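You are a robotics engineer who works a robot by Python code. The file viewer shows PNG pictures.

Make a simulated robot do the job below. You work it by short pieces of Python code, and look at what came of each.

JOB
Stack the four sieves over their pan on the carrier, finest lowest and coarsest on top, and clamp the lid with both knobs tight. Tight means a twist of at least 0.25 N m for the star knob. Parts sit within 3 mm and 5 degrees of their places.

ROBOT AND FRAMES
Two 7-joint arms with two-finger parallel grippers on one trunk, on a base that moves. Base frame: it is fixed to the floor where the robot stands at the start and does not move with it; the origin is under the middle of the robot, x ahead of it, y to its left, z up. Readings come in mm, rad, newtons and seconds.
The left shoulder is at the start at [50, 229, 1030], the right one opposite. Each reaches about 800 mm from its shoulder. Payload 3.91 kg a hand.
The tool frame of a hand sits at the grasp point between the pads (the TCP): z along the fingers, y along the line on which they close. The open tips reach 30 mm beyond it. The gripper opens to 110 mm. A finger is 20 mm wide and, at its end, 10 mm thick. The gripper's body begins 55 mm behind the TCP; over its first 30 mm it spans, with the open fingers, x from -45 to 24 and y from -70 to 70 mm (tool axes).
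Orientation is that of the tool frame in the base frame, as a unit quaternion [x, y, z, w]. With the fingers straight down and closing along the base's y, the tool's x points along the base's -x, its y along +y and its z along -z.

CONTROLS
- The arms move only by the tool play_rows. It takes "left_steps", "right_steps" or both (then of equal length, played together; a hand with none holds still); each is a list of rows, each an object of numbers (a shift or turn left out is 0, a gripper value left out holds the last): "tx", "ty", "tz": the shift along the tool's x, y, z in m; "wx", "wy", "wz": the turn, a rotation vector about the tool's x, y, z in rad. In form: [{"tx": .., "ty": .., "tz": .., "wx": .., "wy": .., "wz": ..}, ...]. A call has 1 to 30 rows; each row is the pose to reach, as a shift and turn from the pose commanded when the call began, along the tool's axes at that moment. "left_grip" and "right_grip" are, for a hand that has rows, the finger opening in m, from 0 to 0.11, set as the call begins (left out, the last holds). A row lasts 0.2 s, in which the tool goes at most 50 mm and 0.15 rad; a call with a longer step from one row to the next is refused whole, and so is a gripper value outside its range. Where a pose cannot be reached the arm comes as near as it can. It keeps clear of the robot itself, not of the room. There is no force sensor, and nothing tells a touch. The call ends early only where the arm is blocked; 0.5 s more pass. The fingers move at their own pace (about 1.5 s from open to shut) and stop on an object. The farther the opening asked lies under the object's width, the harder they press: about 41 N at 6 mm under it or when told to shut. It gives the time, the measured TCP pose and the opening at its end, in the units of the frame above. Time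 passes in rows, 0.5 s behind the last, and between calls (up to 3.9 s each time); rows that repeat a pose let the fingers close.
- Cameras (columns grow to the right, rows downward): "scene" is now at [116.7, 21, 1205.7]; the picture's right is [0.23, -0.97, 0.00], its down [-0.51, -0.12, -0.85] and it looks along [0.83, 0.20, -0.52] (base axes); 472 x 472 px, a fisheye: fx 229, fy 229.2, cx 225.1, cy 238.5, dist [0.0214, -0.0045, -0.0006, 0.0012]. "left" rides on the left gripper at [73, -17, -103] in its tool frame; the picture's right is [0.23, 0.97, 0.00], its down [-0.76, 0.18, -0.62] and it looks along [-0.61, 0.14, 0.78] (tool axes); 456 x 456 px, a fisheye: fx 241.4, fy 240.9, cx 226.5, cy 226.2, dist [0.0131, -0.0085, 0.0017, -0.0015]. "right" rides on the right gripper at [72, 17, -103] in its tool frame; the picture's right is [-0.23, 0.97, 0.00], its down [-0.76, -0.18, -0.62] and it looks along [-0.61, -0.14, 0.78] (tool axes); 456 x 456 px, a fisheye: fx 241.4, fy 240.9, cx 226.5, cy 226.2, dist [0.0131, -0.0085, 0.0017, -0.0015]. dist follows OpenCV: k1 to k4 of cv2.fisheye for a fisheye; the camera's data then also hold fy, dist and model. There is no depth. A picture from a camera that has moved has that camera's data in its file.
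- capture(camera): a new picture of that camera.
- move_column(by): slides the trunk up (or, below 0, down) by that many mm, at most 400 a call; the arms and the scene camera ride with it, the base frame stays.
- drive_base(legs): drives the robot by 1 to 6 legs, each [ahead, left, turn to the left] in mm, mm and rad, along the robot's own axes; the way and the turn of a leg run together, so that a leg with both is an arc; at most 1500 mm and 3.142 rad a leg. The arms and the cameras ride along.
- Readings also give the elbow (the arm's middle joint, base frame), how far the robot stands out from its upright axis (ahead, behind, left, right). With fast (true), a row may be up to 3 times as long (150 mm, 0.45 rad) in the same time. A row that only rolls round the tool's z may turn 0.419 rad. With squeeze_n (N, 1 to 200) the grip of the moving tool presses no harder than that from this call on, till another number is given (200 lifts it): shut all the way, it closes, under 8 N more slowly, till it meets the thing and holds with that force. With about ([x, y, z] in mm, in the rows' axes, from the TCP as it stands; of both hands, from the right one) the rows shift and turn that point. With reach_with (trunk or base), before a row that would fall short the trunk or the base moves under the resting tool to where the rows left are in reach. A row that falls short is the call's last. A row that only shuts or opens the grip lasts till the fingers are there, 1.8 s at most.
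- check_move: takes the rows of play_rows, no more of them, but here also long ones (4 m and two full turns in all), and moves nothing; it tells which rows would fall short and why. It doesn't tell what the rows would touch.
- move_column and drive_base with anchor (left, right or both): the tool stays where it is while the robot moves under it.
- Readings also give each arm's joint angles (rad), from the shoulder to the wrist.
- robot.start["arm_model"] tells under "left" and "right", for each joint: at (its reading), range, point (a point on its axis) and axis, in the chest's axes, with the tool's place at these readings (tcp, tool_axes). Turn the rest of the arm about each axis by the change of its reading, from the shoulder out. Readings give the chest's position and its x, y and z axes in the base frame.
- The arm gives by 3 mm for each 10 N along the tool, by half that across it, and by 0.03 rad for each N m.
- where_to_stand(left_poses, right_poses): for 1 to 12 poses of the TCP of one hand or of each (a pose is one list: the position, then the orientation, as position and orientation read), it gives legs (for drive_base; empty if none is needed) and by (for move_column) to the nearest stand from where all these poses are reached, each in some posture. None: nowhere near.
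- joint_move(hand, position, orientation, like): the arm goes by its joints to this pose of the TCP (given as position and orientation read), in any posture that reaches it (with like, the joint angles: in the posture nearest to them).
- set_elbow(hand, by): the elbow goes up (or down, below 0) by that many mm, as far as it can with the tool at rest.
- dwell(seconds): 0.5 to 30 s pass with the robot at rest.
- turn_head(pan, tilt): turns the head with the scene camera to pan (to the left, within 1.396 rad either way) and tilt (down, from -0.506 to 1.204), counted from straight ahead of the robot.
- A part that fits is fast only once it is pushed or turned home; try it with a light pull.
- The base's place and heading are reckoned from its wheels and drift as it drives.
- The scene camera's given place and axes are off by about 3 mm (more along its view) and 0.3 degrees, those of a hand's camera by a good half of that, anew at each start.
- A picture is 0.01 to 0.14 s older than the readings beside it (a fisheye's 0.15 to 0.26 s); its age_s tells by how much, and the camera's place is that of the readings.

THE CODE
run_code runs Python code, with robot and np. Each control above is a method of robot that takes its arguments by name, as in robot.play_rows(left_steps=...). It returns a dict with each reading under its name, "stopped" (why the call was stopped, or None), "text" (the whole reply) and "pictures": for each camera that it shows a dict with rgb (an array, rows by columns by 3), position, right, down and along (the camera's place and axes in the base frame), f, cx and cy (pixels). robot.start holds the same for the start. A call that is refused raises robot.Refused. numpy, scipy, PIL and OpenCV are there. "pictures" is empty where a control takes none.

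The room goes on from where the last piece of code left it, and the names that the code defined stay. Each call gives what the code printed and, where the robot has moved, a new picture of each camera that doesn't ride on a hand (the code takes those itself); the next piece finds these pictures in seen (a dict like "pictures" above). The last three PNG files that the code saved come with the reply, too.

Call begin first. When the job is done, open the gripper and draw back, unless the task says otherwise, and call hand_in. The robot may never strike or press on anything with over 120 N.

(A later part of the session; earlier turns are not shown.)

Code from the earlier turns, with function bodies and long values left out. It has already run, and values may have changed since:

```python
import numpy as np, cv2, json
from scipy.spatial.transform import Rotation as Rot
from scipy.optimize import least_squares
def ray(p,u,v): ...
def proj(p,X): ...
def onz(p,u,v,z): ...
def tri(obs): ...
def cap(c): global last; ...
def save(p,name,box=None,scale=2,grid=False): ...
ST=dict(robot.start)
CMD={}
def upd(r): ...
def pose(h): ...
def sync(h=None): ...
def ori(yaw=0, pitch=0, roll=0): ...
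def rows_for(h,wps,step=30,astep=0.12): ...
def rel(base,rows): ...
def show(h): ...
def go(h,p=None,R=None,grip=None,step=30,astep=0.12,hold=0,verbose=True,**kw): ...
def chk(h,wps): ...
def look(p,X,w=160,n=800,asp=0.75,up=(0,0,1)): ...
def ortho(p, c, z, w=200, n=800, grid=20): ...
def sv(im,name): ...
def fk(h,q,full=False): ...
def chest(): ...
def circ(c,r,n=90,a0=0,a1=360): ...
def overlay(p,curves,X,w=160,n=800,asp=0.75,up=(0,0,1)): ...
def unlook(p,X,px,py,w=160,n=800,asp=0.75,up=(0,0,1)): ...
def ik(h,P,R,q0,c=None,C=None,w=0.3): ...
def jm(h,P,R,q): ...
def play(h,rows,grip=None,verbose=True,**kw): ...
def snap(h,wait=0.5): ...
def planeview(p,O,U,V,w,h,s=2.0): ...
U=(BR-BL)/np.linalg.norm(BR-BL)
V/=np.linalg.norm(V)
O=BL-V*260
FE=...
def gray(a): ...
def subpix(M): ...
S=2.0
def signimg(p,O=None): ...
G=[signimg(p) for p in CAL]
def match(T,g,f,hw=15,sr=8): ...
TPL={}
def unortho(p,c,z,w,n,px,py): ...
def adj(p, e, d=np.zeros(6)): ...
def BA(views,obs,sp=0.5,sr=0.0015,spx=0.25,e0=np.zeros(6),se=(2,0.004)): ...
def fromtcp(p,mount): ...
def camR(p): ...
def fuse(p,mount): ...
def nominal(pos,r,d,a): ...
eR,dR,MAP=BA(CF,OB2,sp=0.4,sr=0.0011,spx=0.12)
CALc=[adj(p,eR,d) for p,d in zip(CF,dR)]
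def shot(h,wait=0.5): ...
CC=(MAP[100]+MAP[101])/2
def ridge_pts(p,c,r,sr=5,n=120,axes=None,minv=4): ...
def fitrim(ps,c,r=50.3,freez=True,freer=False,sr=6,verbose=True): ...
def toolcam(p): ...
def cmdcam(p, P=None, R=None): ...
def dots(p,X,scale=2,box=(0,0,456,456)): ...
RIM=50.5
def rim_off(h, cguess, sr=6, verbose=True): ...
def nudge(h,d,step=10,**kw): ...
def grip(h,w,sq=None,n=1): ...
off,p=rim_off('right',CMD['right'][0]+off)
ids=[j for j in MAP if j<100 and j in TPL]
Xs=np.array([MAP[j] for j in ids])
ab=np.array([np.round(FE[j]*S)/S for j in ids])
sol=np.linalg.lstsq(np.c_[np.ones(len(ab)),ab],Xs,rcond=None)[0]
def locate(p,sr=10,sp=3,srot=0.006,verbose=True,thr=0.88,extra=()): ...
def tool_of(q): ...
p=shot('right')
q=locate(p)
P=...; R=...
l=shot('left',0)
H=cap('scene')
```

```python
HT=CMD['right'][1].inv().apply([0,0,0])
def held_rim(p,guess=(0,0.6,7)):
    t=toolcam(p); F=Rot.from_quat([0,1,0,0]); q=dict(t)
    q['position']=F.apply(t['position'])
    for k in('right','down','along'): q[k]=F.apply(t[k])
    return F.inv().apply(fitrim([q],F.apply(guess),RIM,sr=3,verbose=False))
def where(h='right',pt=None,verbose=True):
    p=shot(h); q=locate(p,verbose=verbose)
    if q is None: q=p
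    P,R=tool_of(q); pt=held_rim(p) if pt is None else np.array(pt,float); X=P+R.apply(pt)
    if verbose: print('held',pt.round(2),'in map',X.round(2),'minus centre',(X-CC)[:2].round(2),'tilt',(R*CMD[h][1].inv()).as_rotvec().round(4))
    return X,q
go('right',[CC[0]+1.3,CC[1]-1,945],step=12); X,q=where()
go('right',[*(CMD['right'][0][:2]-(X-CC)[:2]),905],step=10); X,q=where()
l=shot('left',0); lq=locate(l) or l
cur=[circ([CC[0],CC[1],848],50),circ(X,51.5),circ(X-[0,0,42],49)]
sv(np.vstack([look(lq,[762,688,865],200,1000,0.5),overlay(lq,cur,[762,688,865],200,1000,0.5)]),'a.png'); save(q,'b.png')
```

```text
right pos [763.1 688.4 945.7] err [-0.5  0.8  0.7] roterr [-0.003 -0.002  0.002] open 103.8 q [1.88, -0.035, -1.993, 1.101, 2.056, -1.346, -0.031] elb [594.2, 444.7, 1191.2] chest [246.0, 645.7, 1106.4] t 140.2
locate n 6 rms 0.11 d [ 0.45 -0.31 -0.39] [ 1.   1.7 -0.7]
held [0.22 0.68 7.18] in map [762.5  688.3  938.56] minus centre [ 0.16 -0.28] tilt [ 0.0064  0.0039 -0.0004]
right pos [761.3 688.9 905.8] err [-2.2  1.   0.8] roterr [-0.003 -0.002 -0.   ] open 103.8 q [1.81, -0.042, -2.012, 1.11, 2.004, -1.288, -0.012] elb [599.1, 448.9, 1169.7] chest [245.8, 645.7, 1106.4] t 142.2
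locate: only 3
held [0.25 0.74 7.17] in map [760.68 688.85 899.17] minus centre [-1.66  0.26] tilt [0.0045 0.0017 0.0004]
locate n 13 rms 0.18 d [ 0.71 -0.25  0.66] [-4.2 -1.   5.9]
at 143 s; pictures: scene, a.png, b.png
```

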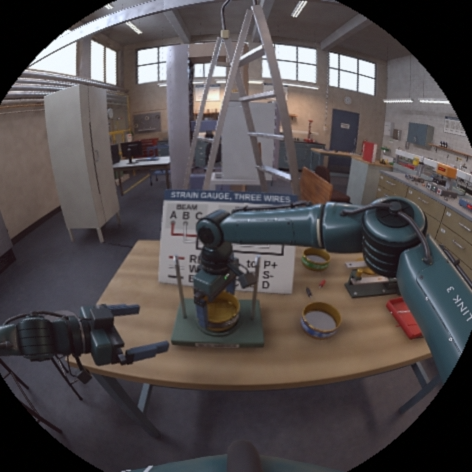

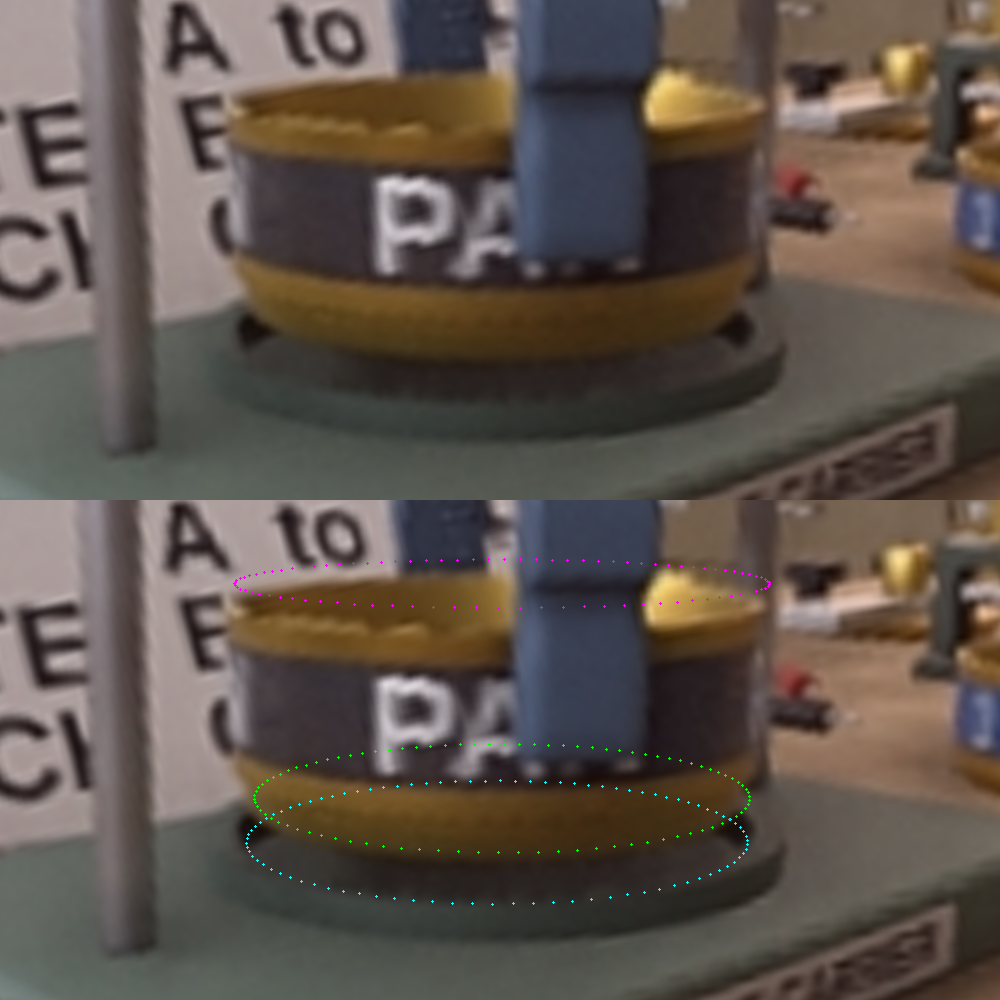

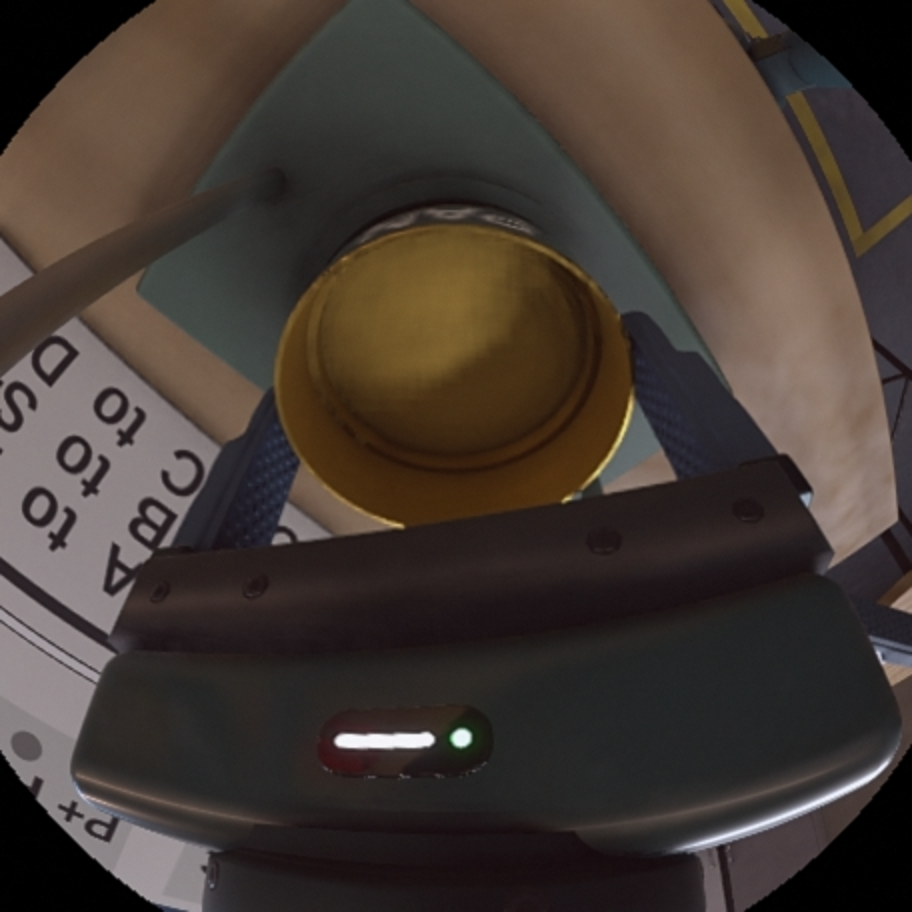

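```python
LV=[l]
def lower_watch(zs,ctr,w=160):
    ims=[]
    for z in zs:
        go('right',[*CMD['right'][0][:2],z],step=3,verbose=False)
        p=shot('right'); l=shot('left',0); hr=held_rim(p)
        print(z,'tcp',pose('right')[0],'held',hr.round(2)); LV.append(l)
        l2=dict(lq); l2['rgb']=l['rgb']; im=look(l2,ctr,w,640,0.5).copy(); cv2.putText(im,str(z),(5,15),0,0.5,(0,255,255),1); ims.append(im)
    while len(ims)%2: ims.append(ims[-1]*0)
    sv(np.vstack([np.hstack(ims[i:i+2]) for i in range(0,len(ims),2)]),'a.png')
lower_watch([896,892,889,887],[762,688,862])
```

```text
896 tcp [761.5 688.7 896.9] held [0.27 0.74 7.16]
892 tcp [761.9 687.6 893.1] held [0.26 0.73 7.17]
889 tcp [761.9 687.6 893.1] held [0.21 0.7  7.23]
887 tcp [761.9 687.6 893.1] held [0.2  0.69 7.23]
at 147 s; pictures: scene, a.png
```

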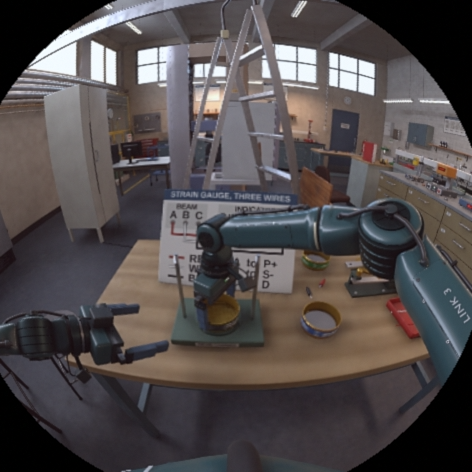

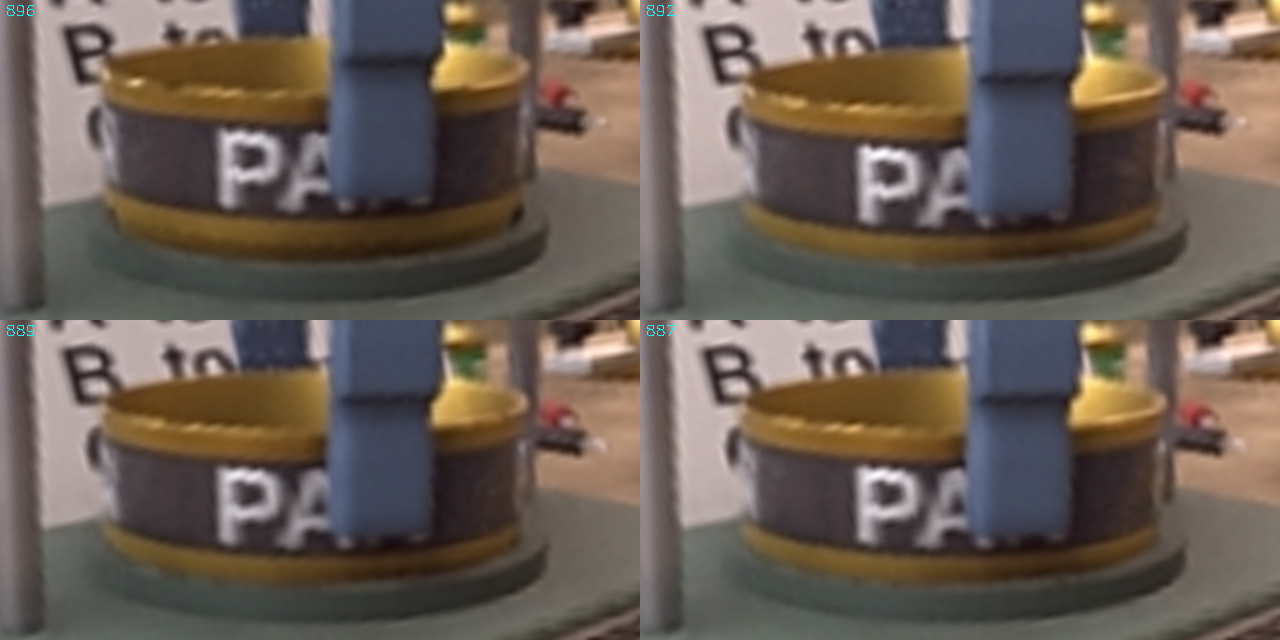

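```python
go('right',[*CMD['right'][0][:2],891],step=3,verbose=False)
l1=shot('left')
grip('right',110,None,4)
p=shot('right'); print(held_rim(p)); l2=shot('left',0)
ims=[]
for l in(l1,l2):
    a=dict(lq); a['rgb']=l['rgb']; ims.append(look(a,[762,688,862],160,960,0.5))
sv(np.vstack(ims),'a.png')
go('right',[*CMD['right'][0][:2],960],step=10,verbose=False)
p=shot('right'); q=locate(p); c=fitrim([q],[CC[0],CC[1],885],RIM); print(c-CC)
sv(overlay(q,[circ(c,RIM),circ([CC[0],CC[1],848],58),circ([CC[0],CC[1],840],58)],[CC[0],CC[1],865],180,900,1),'b.png')
```

```text
opening 109.9 t 149.3
[1.07096298 0.1411534  6.35263921]
locate n 8 rms 0.13 d [ 0.17  1.55 -0.4 ] [-2.2  0.3 -1.5]
rim [761.84 688.93 886.55] 50.5 n [111] med 0.1
[  -0.50444461    0.3426364  -148.59331536]
at 152 s; pictures: scene, a.png, b.png
```

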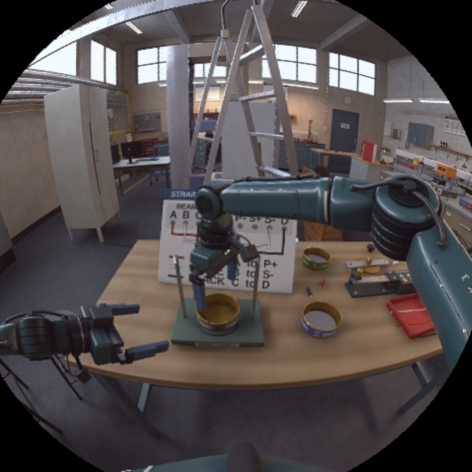

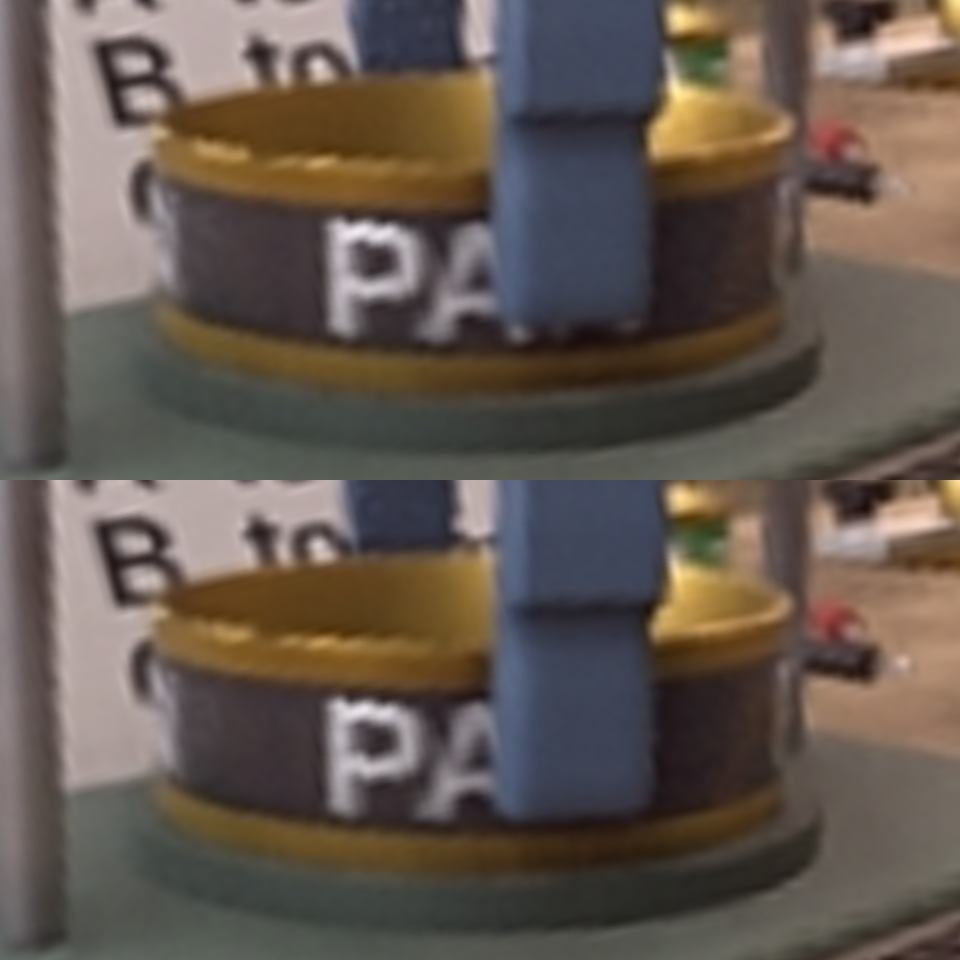

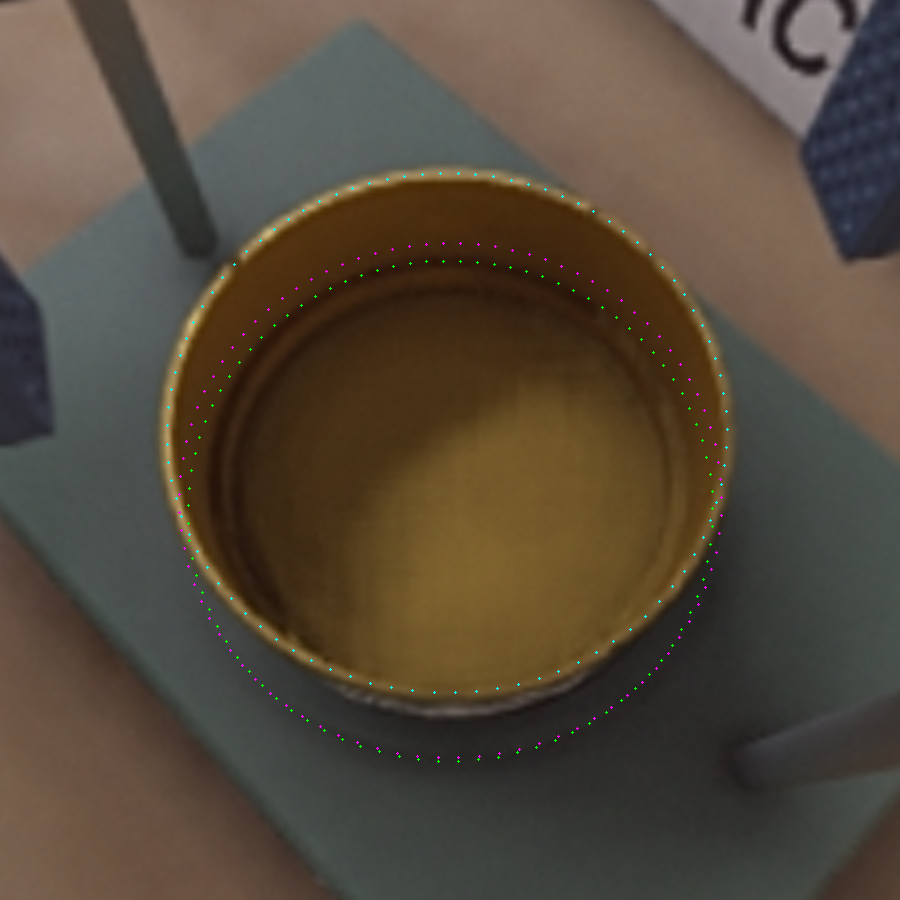

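```python
go('right',[*CMD['right'][0][:2],1100],step=20,verbose=False)
go('right',[640,450,1100],ori(30,0),verbose=False)
def vplane(p,c,dirn,w,z0,z1,s=6,grid=5):
    # view on the vertical plane through c that runs along dirn
    dirn=np.array([*dirn[:2],0.]);dirn/=np.linalg.norm(dirn)
    im=planeview(p,np.array([c[0],c[1],z1])-dirn*w/2,dirn,np.array([0,0,-1.]),w,z1-z0,s)[0].copy()
    for z in np.arange(np.ceil(z0/grid)*grid,z1,grid):
        Y=int(round((z1-z)*s)); cv2.line(im,(0,Y),(8,Y),(0,255,255),1); cv2.putText(im,'%d'%z,(10,Y+4),0,0.35,(0,255,255),1)
        for x in range(60,im.shape[1],30): im[min(Y,im.shape[0]-1),x:x+2]=(0,255,255)
    return im
ax=(MAP[100]-MAP[101]);ax[2]=0;ax/=np.linalg.norm(ax); fw=np.array([-ax[1],ax[0],0]); print(ax,fw)
sv(np.vstack([vplane(CALc[i],CC-75*fw,ax,240,810,855,5) for i in(4,5,6,7)]),'a.png')
go('left',[655,790,900],ori(-45,65)); l=shot('left'); lq2=locate(l) or l
d=CC-lq2['position']; print(lq2['position'])
sv(vplane(lq2,CC,[d[1],-d[0]],200,815,905,6),'b.png')
```

```text
[ 0.02251001 -0.99974662  0.        ] [0.99974662 0.02251001 0.        ]
left pos [653.9 791.  899.3] err [-1.1  1.  -0.7] roterr [-0.004  0.001  0.   ] open 110.1 q [1.274, 1.276, -1.785, 2.354, 0.058, -0.375, 1.216] elb [399.1, 1164.9, 1071.7] chest [245.3, 644.6, 1106.7] t 157.6
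locate n 8 rms 0.27 d [ 1.69 -0.42 -0.77] [-4.6 -1.4  3.8]
[555.54240402 865.77830347 877.23137426]
at 158 s; pictures: scene, a.png, b.png
```

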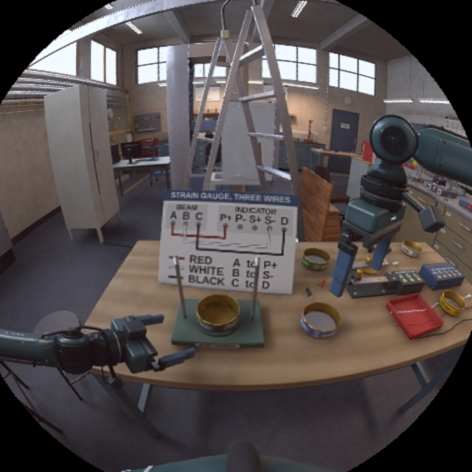

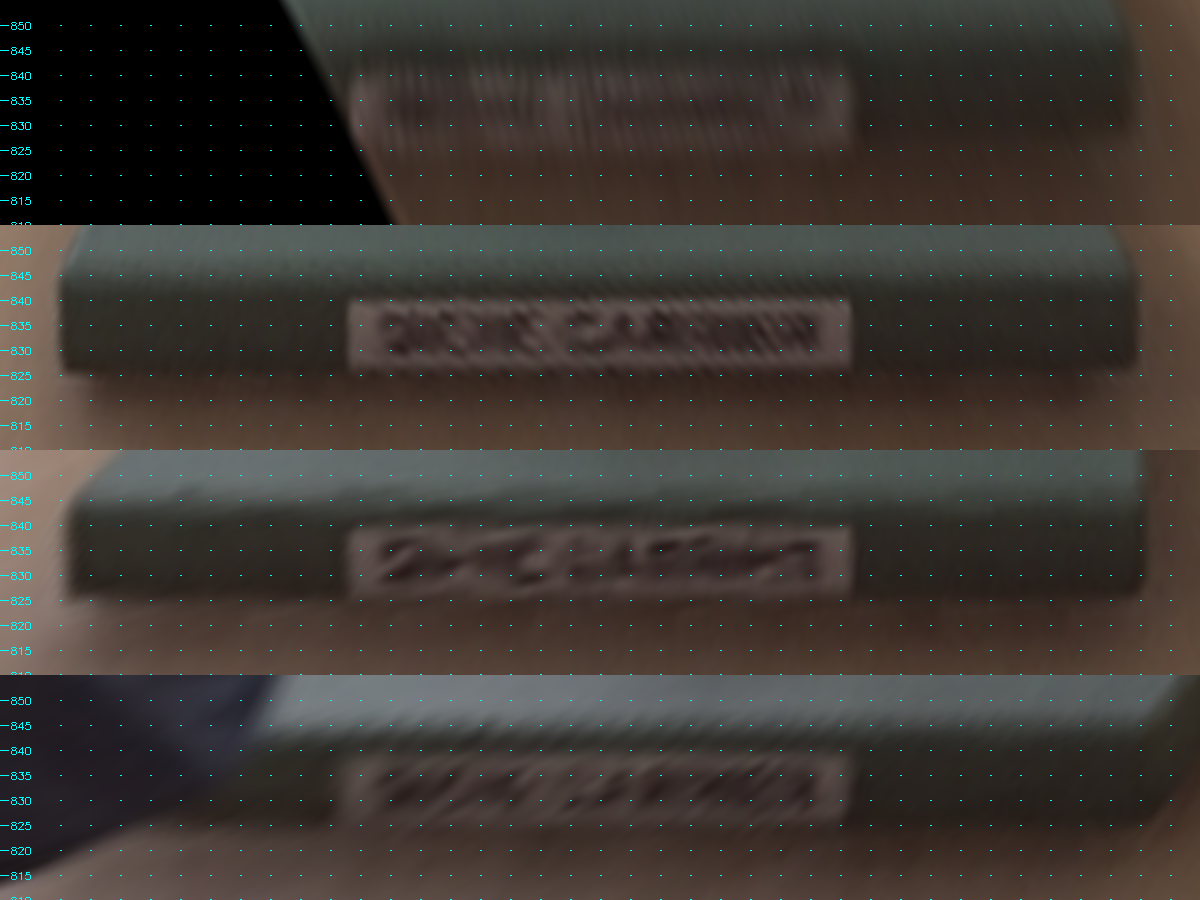

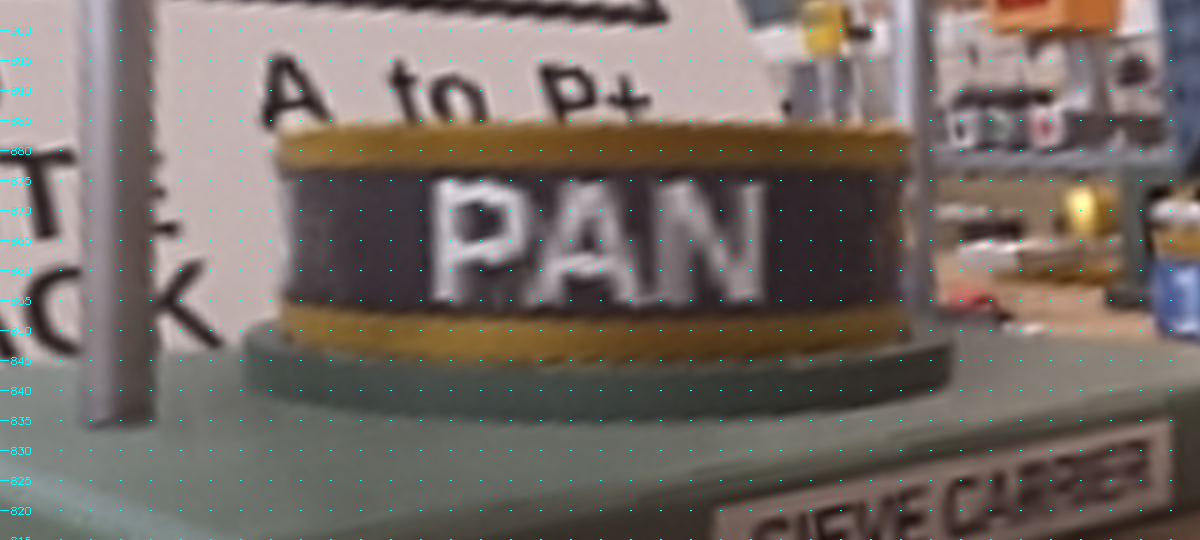

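```python
go('left',[600,850,1000],ori(-45,55),verbose=False)
go('left',[600,900,1120],ori(0,0))
go('right',[640,400,1100],ori(55,0))
r=upd(robot.drive_base(legs=[[0,-430,0]])); sync(); print(ST['robot x, y, heading'],ST['t'])
upd(robot.turn_head(pan=-0.3,tilt=0.7))
go('right',[750,-122,980],ori(55,0))
off,p=rim_off('right',[750,-122,861],sr=14); save(p,'a.png'); cY=CMD['right'][0]+off
sv(overlay(cmdcam(p),[circ(cY,RIM)],cY,160,700,1),'b.png')
```

```text
TXT ['left hand out of reach, approached as far as the arm can: row 4 (row 4: joint 4 at its end (1 is at the shoulder); short by 25.0 mm and 0.035 rad)']
fell short; target [ 600.  850. 1000.]
TXT ['left hand out of reach, approached as far as the arm can: row 1 (row 1: joint 4 at its end (1 is at the shoulder); short by 13.0 mm and 0.087 rad)']
fell short; target [ 600.  900. 1120.]
left pos [623.1 828.5 962.2] err [0. 0. 0.] roterr [0. 0. 0.] open 110.1 q [1.735, 1.504, -1.939, 2.508, 0.979, -0.483, 0.525] elb [337.2, 1182.6, 1105.2] chest [245.4, 644.6, 1106.7] t 160.1
right pos [ 639.7  400.1 1100.6] err [-0.3  0.1  0.6] roterr [-0.005 -0.003 -0.003] open 109.9 q [2.389, 0.925, -1.981, 1.885, 2.101, -1.681, -0.073] elb [440.5, 179.8, 1249.4] chest [244.4, 645.2, 1106.9] t 161.3
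[254.5, 204.7, -0.012] 165.6
right pos [ 750.6 -121.1  979.9] err [ 0.6  0.9 -0.1] roterr [-0.005 -0.003 -0.   ] open 109.9 q [2.053, 0.888, -2.082, 1.517, 1.88, -1.466, -0.436] elb [483.7, -254.5, 1193.8] chest [248.3, 204.9, 1107.2] t 168.7
rim - tcp [   6.04  -12.71 -115.62] tool axes [  6.95 -12.24 115.62] tcp err [0.3 1.  0.1]
at 169 s; pictures: scene, a.png, b.png
```

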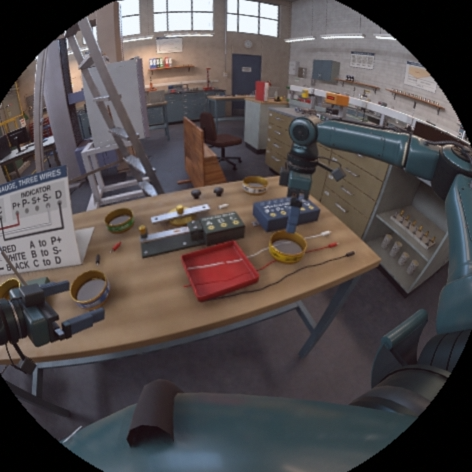

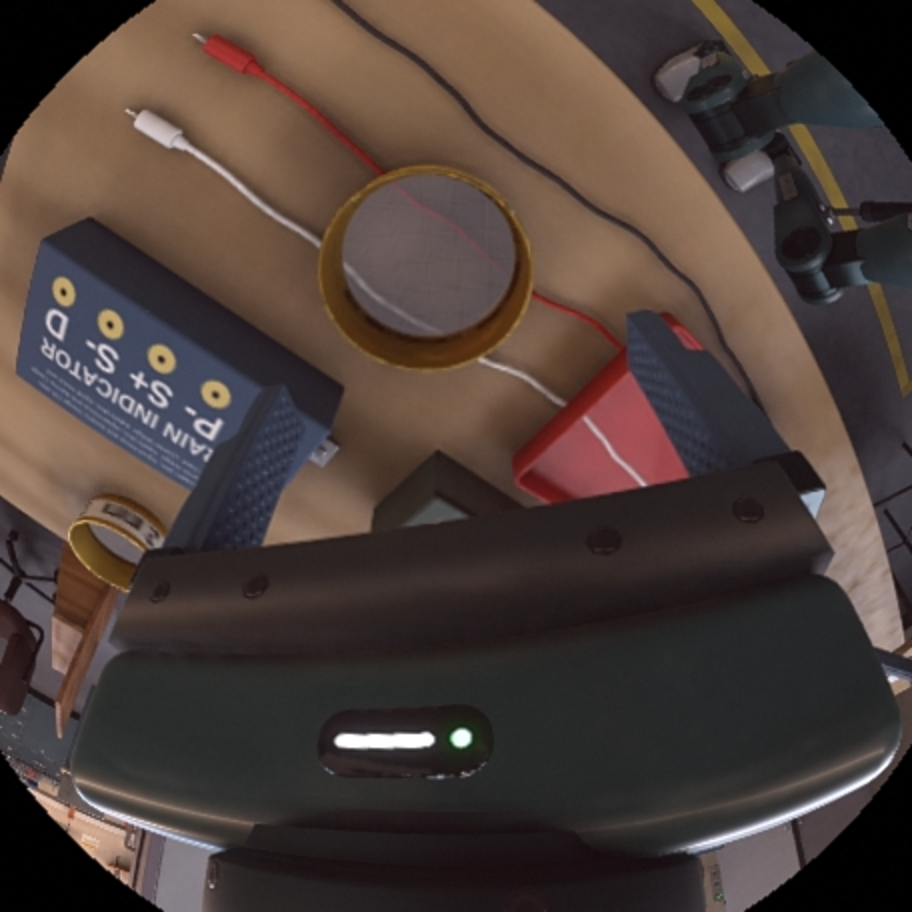

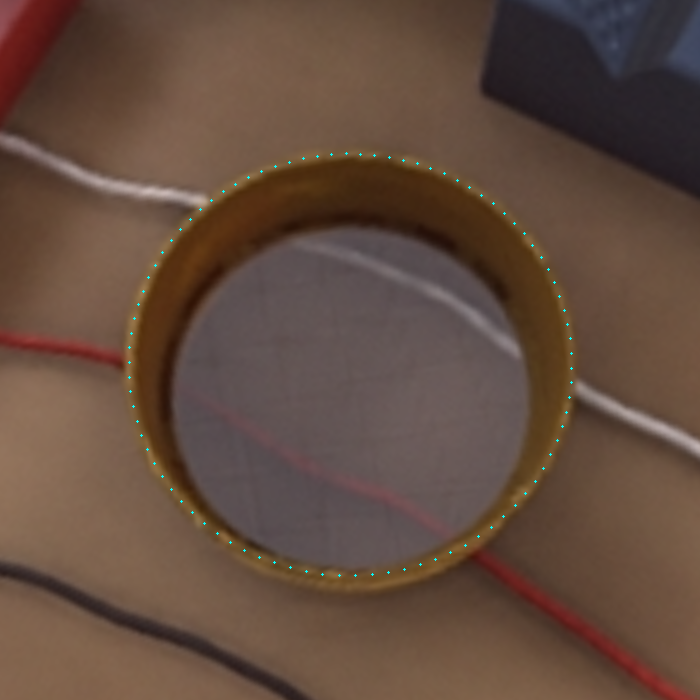

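```python
def must(ok):
    if not ok: raise RuntimeError('move fell short')
P,_=CMD['left']
must(go('left',P+[0,30,40],ori(-30,20)))
must(go('left',[620,480,1120],ori(0,0)))
def pick_sieve(c,h='right',sq=25):
    must(go(h,[c[0],c[1],900],step=15,verbose=False))
    for i in range(4):
        off,p=rim_off(h,[*CMD[h][0][:2],861])
        e=off-CMD[h][1].apply([0,0.65,0])
        if np.hypot(*e[:2])<0.6: break
        must(nudge(h,[e[0],e[1],0]))
    assert np.hypot(*e[:2])<1 and -44<off[2]<-33
    must(nudge(h,[0,0,off[2]+7.2],step=6))
    off,p=rim_off(h,CMD[h][0]+[0,0,-7],sr=3); e=off-CMD[h][1].apply([0,0.65,0])
    if np.hypot(*e[:2])>0.6: must(nudge(h,[e[0],e[1],0]))
    grip(h,0,sq,6); assert 100<ST[h+'_opening']<106
    must(nudge(h,[0,0,40],step=8)); off,p=rim_off(h,CMD[h][0]+[0,0,-7],sr=3); return p
p=pick_sieve(cY); save(p,'a.png')
```

```text
left pos [ 626.7  414.4 1003.3] err [-0.6  1.1 -0.2] roterr [ 0.005 -0.001  0.003] open 110.1 q [1.998, 1.176, -1.745, 2.313, 1.639, -1.337, 0.63] elb [430.9, 711.6, 1160.6] chest [247.7, 205.0, 1105.4] t 170.7
left pos [ 618.7  480.7 1119.3] err [-1.3  0.7 -0.7] roterr [ 0.006 -0.002  0.004] open 110.1 q [2.262, 1.07, -1.721, 1.923, 2.053, -1.876, 0.909] elb [435.0, 695.8, 1207.6] chest [247.4, 204.0, 1106.4] t 172.4
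rim - tcp [ -1.32  -0.68 -37.47] tool axes [ 1.31  0.69 37.47] tcp err [ 0.4  1.6 -0.3]
rim - tcp [  0.76   0.19 -37.63] tool axes [-0.6  -0.51 37.63] tcp err [-1.2  1.7  0.7]
rim - tcp [ -0.77   0.82 -37.62] tool axes [-0.23  1.1  37.62] tcp err [-0.1  1.3 -0.1]
rim - tcp [-0.01  1.35 -7.36] tool axes [-1.1   0.78  7.36] tcp err [0.1 0.1 0. ]
opening 103.5 t 181.1
rim - tcp [-0.51  0.38 -7.78] tool axes [-0.01  0.64  7.78] tcp err [-0.1 -0.3 -0.6]
at 183 s; pictures: scene, a.png
```

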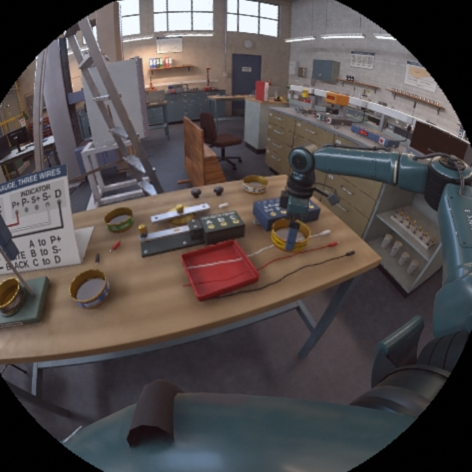

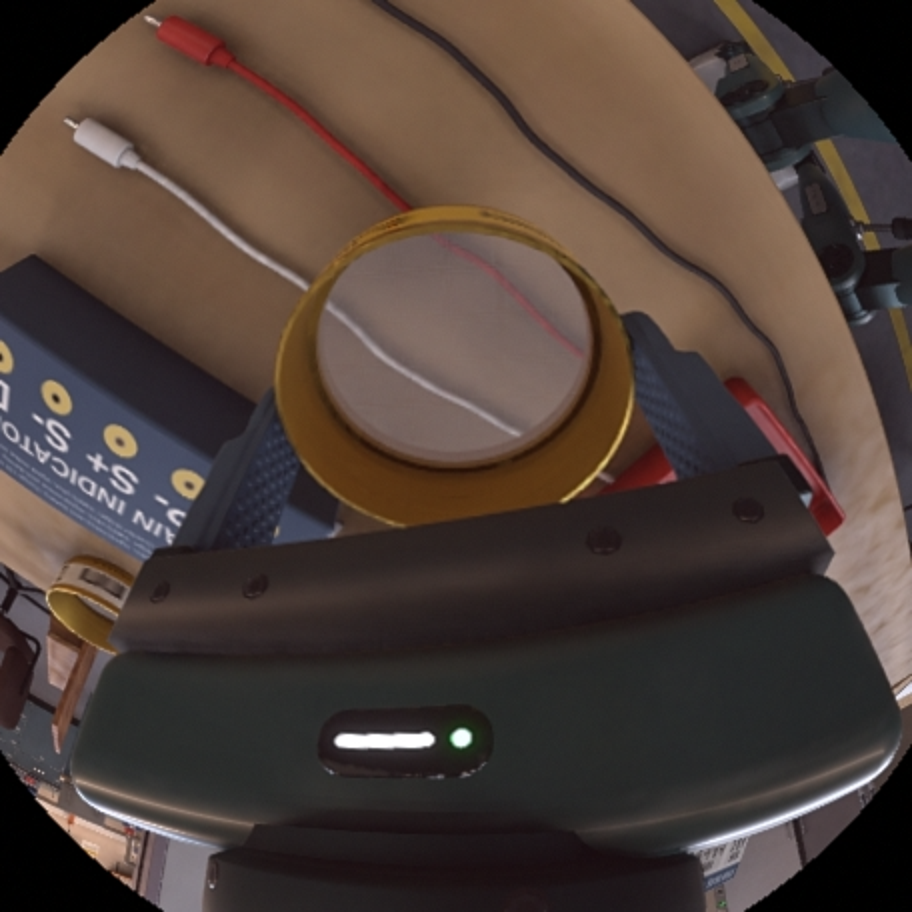

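```python
def drive_to(x,y,th=None,**kw):
    X,Y,T=ST['robot x, y, heading']; d=np.array([x-X,y-Y]); c,s=np.cos(T),np.sin(T)
    legs=[]
    if np.linalg.norm(d)>1: legs.append([float(c*d[0]+s*d[1]),float(-s*d[0]+c*d[1]),0.])
    if th is not None and abs(th-T)>0.004: legs.append([0.,0.,float(th-T)])
    t0=ST['t']; r=upd(robot.drive_base(legs=legs,**kw)); sync()
    extra=[l for l in r['text'].split('\n') if not any(l.startswith(k) for k in('t:','left_','right_','trunk travel','robot x','stands out','chest','head pan'))]
    print('base',ST['robot x, y, heading'],'took',round(ST['t']-t0,1),extra); return r
def remap(q,p):
    # move the map into the present odometry frame: q is p located in the old map (planar part only)
    global O,U,V,CC
    Rr=camR(p)*camR(q).inv(); yaw=Rr.as_rotvec()[2]; Rz=Rot.from_rotvec([0,0,yaw])
    new=p['position']+Rr.apply(CC-q['position']); t=new-Rz.apply(CC); t[2]=0
    for j in MAP: MAP[j]=Rz.apply(MAP[j])+t
    old=CC.copy(); O=Rz.apply(O)+t; U=Rz.apply(U); V=Rz.apply(V); CC=Rz.apply(CC)+t
    print('remap shift',(CC-old).round(1),'yaw',round(yaw,4),'CC',CC.round(1))
def coarse(p,sr=40):
    # rough planar match with one big template of the sign
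    ref=cv2.GaussianBlur(G[1][int(140*S):int(255*S),int(225*S):int(375*S)],(0,0),1)
    best=(0,)
    for dx in np.arange(-sr,sr+1,6):
        for dy in np.arange(-sr,sr+1,6):
            q=adj(p,np.zeros(6),np.array([dx,dy,0,0,0,0.]))
            g=cv2.GaussianBlur(gray(planeview(q,O+225*U+140*V,U,V,150,115,0.5)[0]),(0,0),1)
            r_=cv2.GaussianBlur(cv2.resize(ref,g.shape[::-1],interpolation=cv2.INTER_AREA),(0,0),1)
            s=cv2.matchTemplate(g,r_,cv2.TM_CCOEFF_NORMED)[0,0]
            if s>best[0]: best=(s,dx,dy,q)
    print('coarse',best[:3]); return best[3]
def reloc(h='right'):
    p=shot(h); q=locate(coarse(p),sp=20,srot=0.02); remap(q,p); return p
must(go('right',[700,-100,1110],ori(60,0),verbose=False))
drive_to(246,650,0.0)
upd(robot.turn_head(pan=0.05,tilt=0.55))
must(go('right',[CC[0]-15,CC[1]-10,1115],ori(60,0)))
p=reloc(); X,q=where(); save(q,'a.png')
```

```text
base [241.2, 655.7, 0.003] took 4.6 []
right pos [ 747.2  679.9 1115.2] err [-0.1  1.3  0.2] roterr [ 0.001 -0.002  0.002] open 103.5 q [2.114, -0.016, -1.845, 0.948, 2.168, -1.677, -0.124] elb [553.4, 453.5, 1263.6] chest [235.6, 658.3, 1105.7] t 193.6
coarse (np.float32(0.8540691), np.int64(-4), np.int64(8))
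locate n 12 rms 0.02 d [ 1.35 -1.62 -0.92] [-0.9 -1.6  1. ]
remap shift [ 2.4 -6.3 -0. ] yaw -0.001 CC [ 764.8  682.3 1035.1]
locate n 12 rms 0.02 d [-0.01 -0.11 -0.67] [-0.8 -0.5  0.3]
held [3.09 0.93 5.23] in map [ 744.8   677.59 1109.62] minus centre [-19.96  -4.72] tilt [ 0.0011 -0.0021 -0.0013]
at 195 s; pictures: scene, a.png
```

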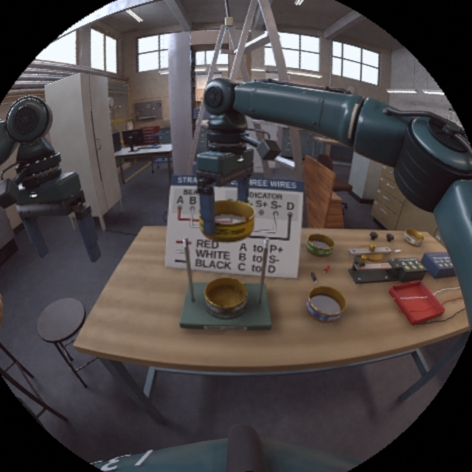

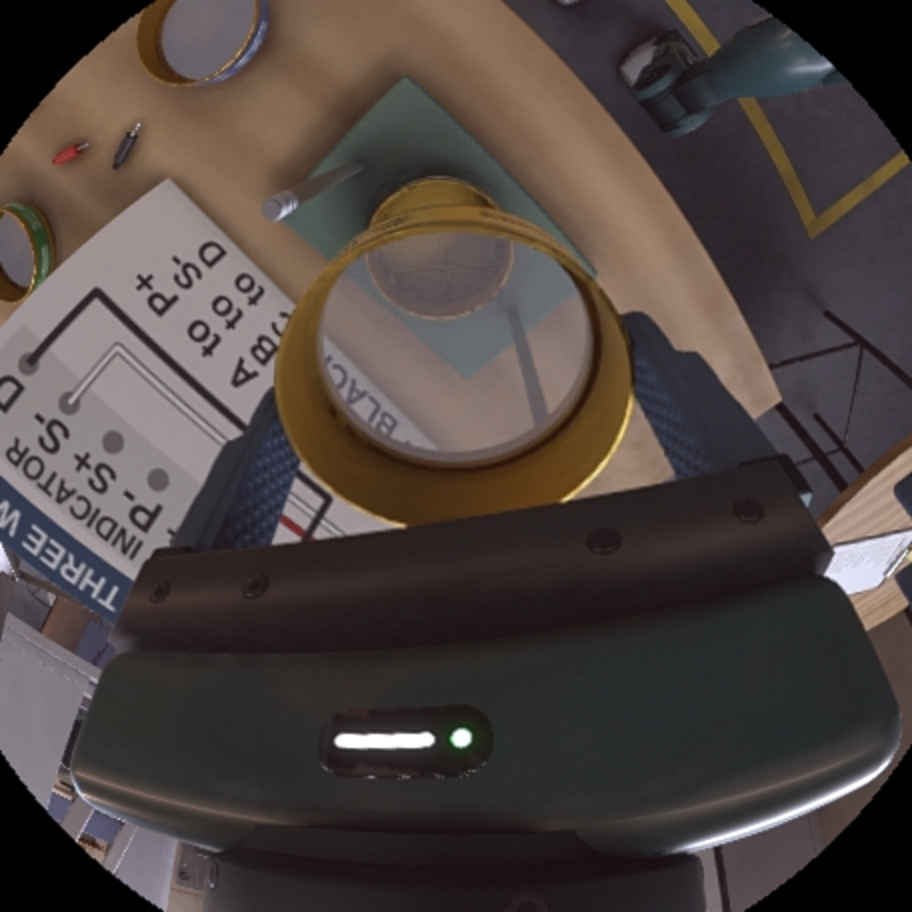

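```python
t=toolcam(q)
def tcirc(c,r,n=90): 
    return circ(c,r,n)
cur=np.vstack([tcirc([0,0.64,7.6],RIM)])
a=dots(t,cur,4,(120,85,335,275)); b=dots(t,tcirc([3.09,0.93,5.23],RIM),4,(120,85,335,275))
sv(np.hstack([a,b]),'a.png')
```

```text
at 195 s; pictures: a.png
```

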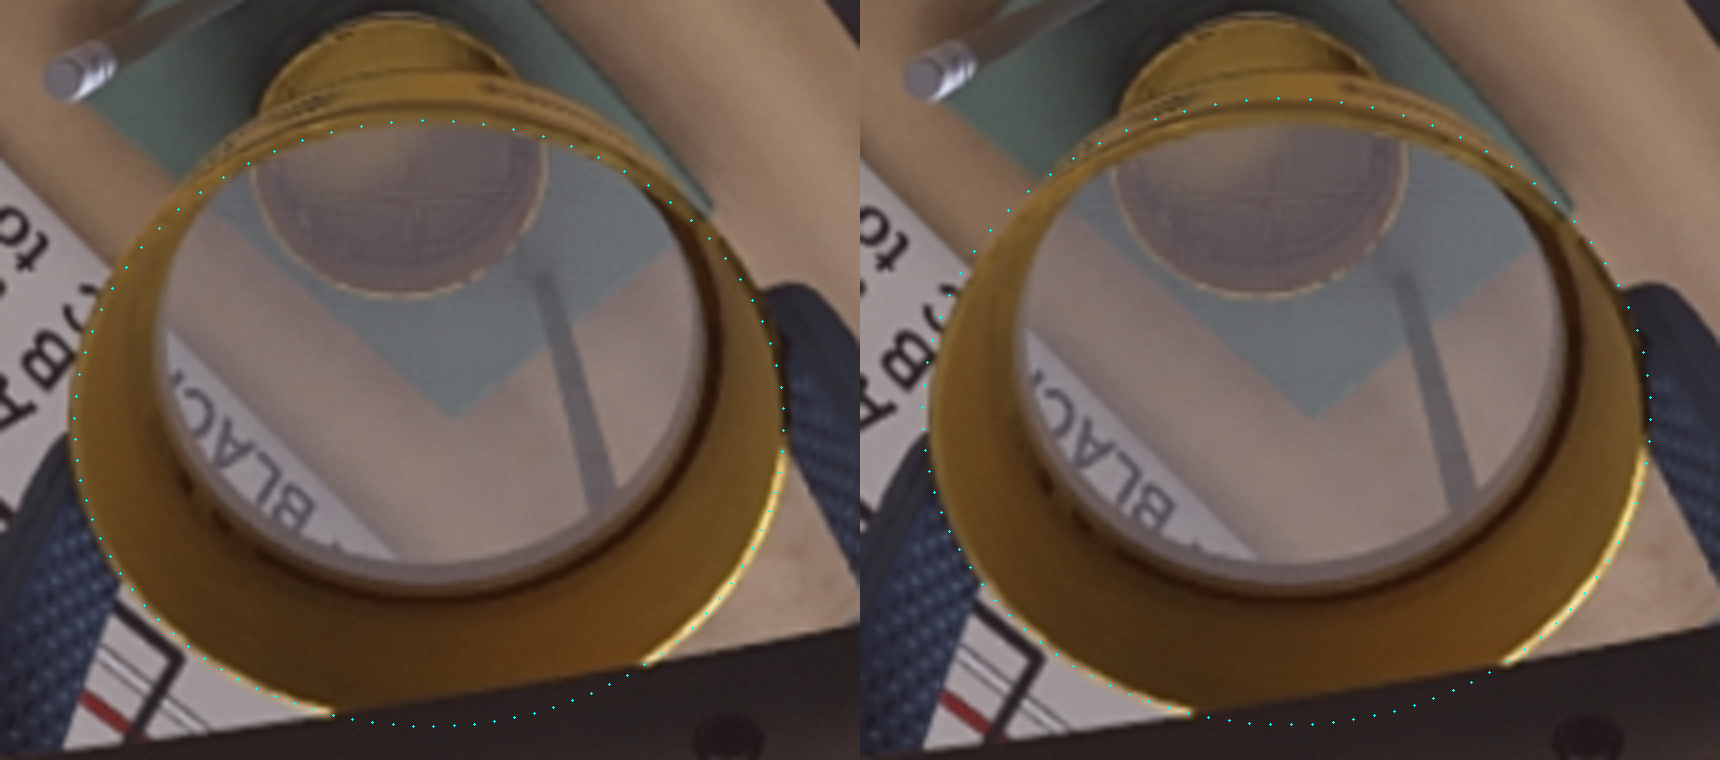

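```python
def viewer(z=950):
    wps=[([CC[0]-115,CC[1]+165,max(1010,z+40)],ori(-40,25)),([CC[0]-115,CC[1]+132,z],ori(-45,65))]
    must(play('left',rows_for('left',wps)))
def unviewer():
    wps=[([CC[0]-125,CC[1]+175,max(1010,CMD['left'][0][2]+20)],ori(-40,25)),([CC[0]-145,CC[1]+240,1130],ori(0,0))]
    must(play('left',rows_for('left',wps)))
def approach(pt,tgt,zs):
    # bring the held point over tgt (map xy) at each TCP height of zs
    for z in zs:
        X,q=where(pt=pt,verbose=False); e=(X[:2]-tgt[:2])
        must(go('right',[*(CMD['right'][0][:2]-e),CMD['right'][0][2]],step=10,verbose=False)) if np.hypot(*e)>3 else None
        must(go('right',[*(CMD['right'][0][:2]-(e if np.hypot(*e)<=3 else 0)),z],step=15,verbose=False))
    for i in range(3):
        X,q=where(pt=pt); e=(X[:2]-tgt[:2])
        if np.hypot(*e)<0.45: break
        must(nudge('right',[-e[0],-e[1],0]))
    return X,q
viewer(950)
HP=[0,0.64,7.6]; TG=CC+[-0.3,0.2,0]
X,q=approach(HP,TG,[1020,950])
must(go('right',[*CMD['right'][0][:2],938],step=6)); X,q=where(pt=HP)
l=shot('left',0); lq=locate(l) or l
sv(look(lq,[CC[0],CC[1],890],170,1000,0.6),'a.png'); save(q,'b.png')
```

```text
left pos [649.4 814.2 950.5] err [-0.4 -0.1  0.5] roterr [-0.001  0.002  0.   ] open 110.1 q [1.45, 1.354, -1.766, 2.409, 0.513, -0.377, 0.895] elb [372.5, 1182.2, 1091.2] chest [235.7, 658.4, 1105.2] t 197.6
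locate n 9 rms 0.15 d [1.28 1.   1.29] [-2.   8.5 -3.9]
held [0.   0.64 7.6 ] in map [765.84 683.21 943.5 ] minus centre [1.09 0.91] tilt [-0.0005  0.0073 -0.005 ]
locate n 8 rms 0.15 d [1.01 0.51 0.67] [ 0.1  4.9 -1.3]
held [0.   0.64 7.6 ] in map [764.9  682.69 943.61] minus centre [0.14 0.39] tilt [ 0.0011  0.0044 -0.0031]
locate n 6 rms 0.11 d [ 0.5  -0.03 -0.88] [-1.6  2.2 -2.1]
held [0.   0.64 7.6 ] in map [764.17 681.58 942.14] minus centre [-0.59 -0.72] tilt [-0.0002  0.0013 -0.0037]
right pos [764.4 681.7 938.9] err [ 0.9 -2.   0.9] roterr [ 0.001 -0.002  0.002] open 103.5 q [1.857, 0.003, -1.984, 1.1, 2.023, -1.353, -0.059] elb [585.5, 447.5, 1185.1] chest [237.5, 657.8, 1104.7] t 205.9
locate n 5 rms 0.03 d [ 0.44 -0.29 -0.69] [-1.1  1.   0.2]
held [0.   0.64 7.6 ] in map [764.31 682.46 930.4 ] minus centre [-0.44  0.15] tilt [ 0.0011 -0.0006 -0.0018]
locate n 14 rms 0.19 d [ 0.25 -1.19  0.  ] [-3.7  0.7  5.9]
at 206 s; pictures: scene, a.png, b.png
```

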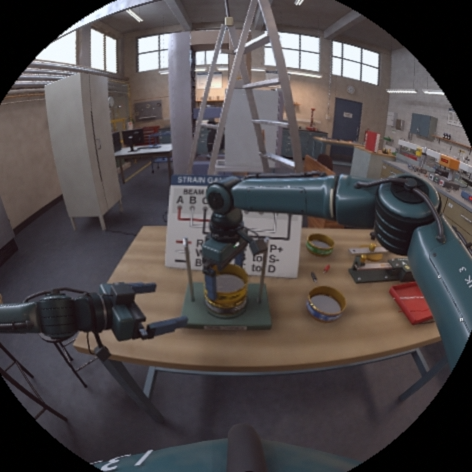

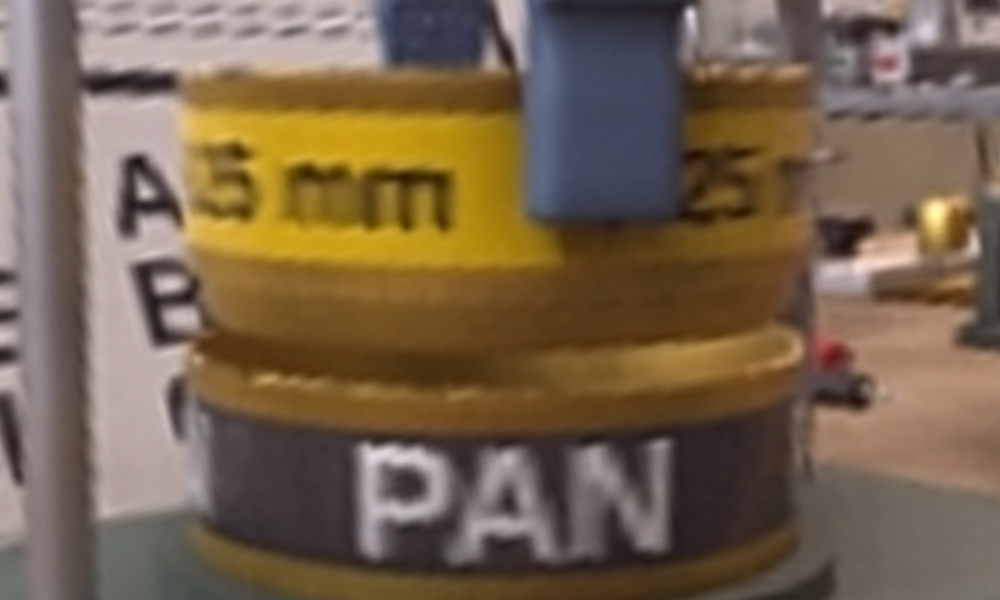

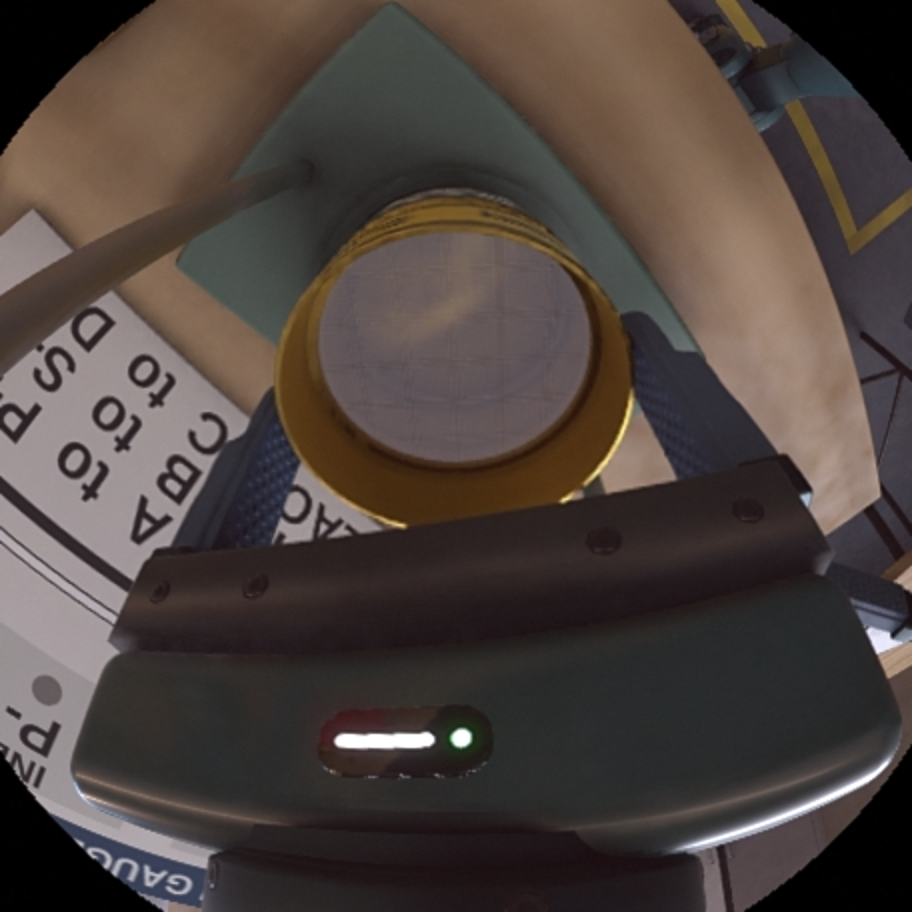

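```python
lower_watch([931,927,925,923],[CC[0],CC[1],893],150)
```

```text
931 tcp [764.6 683.4 932.8] held [0.23 0.74 7.58]
927 tcp [763.1 682.2 928.9] held [0.27 0.74 7.5 ]
925 tcp [764.5 683.3 927.5] held [0.27 0.69 7.48]
923 tcp [764.6 683.2 927.4] held [0.24 0.72 7.49]
at 211 s; pictures: scene, a.png
```

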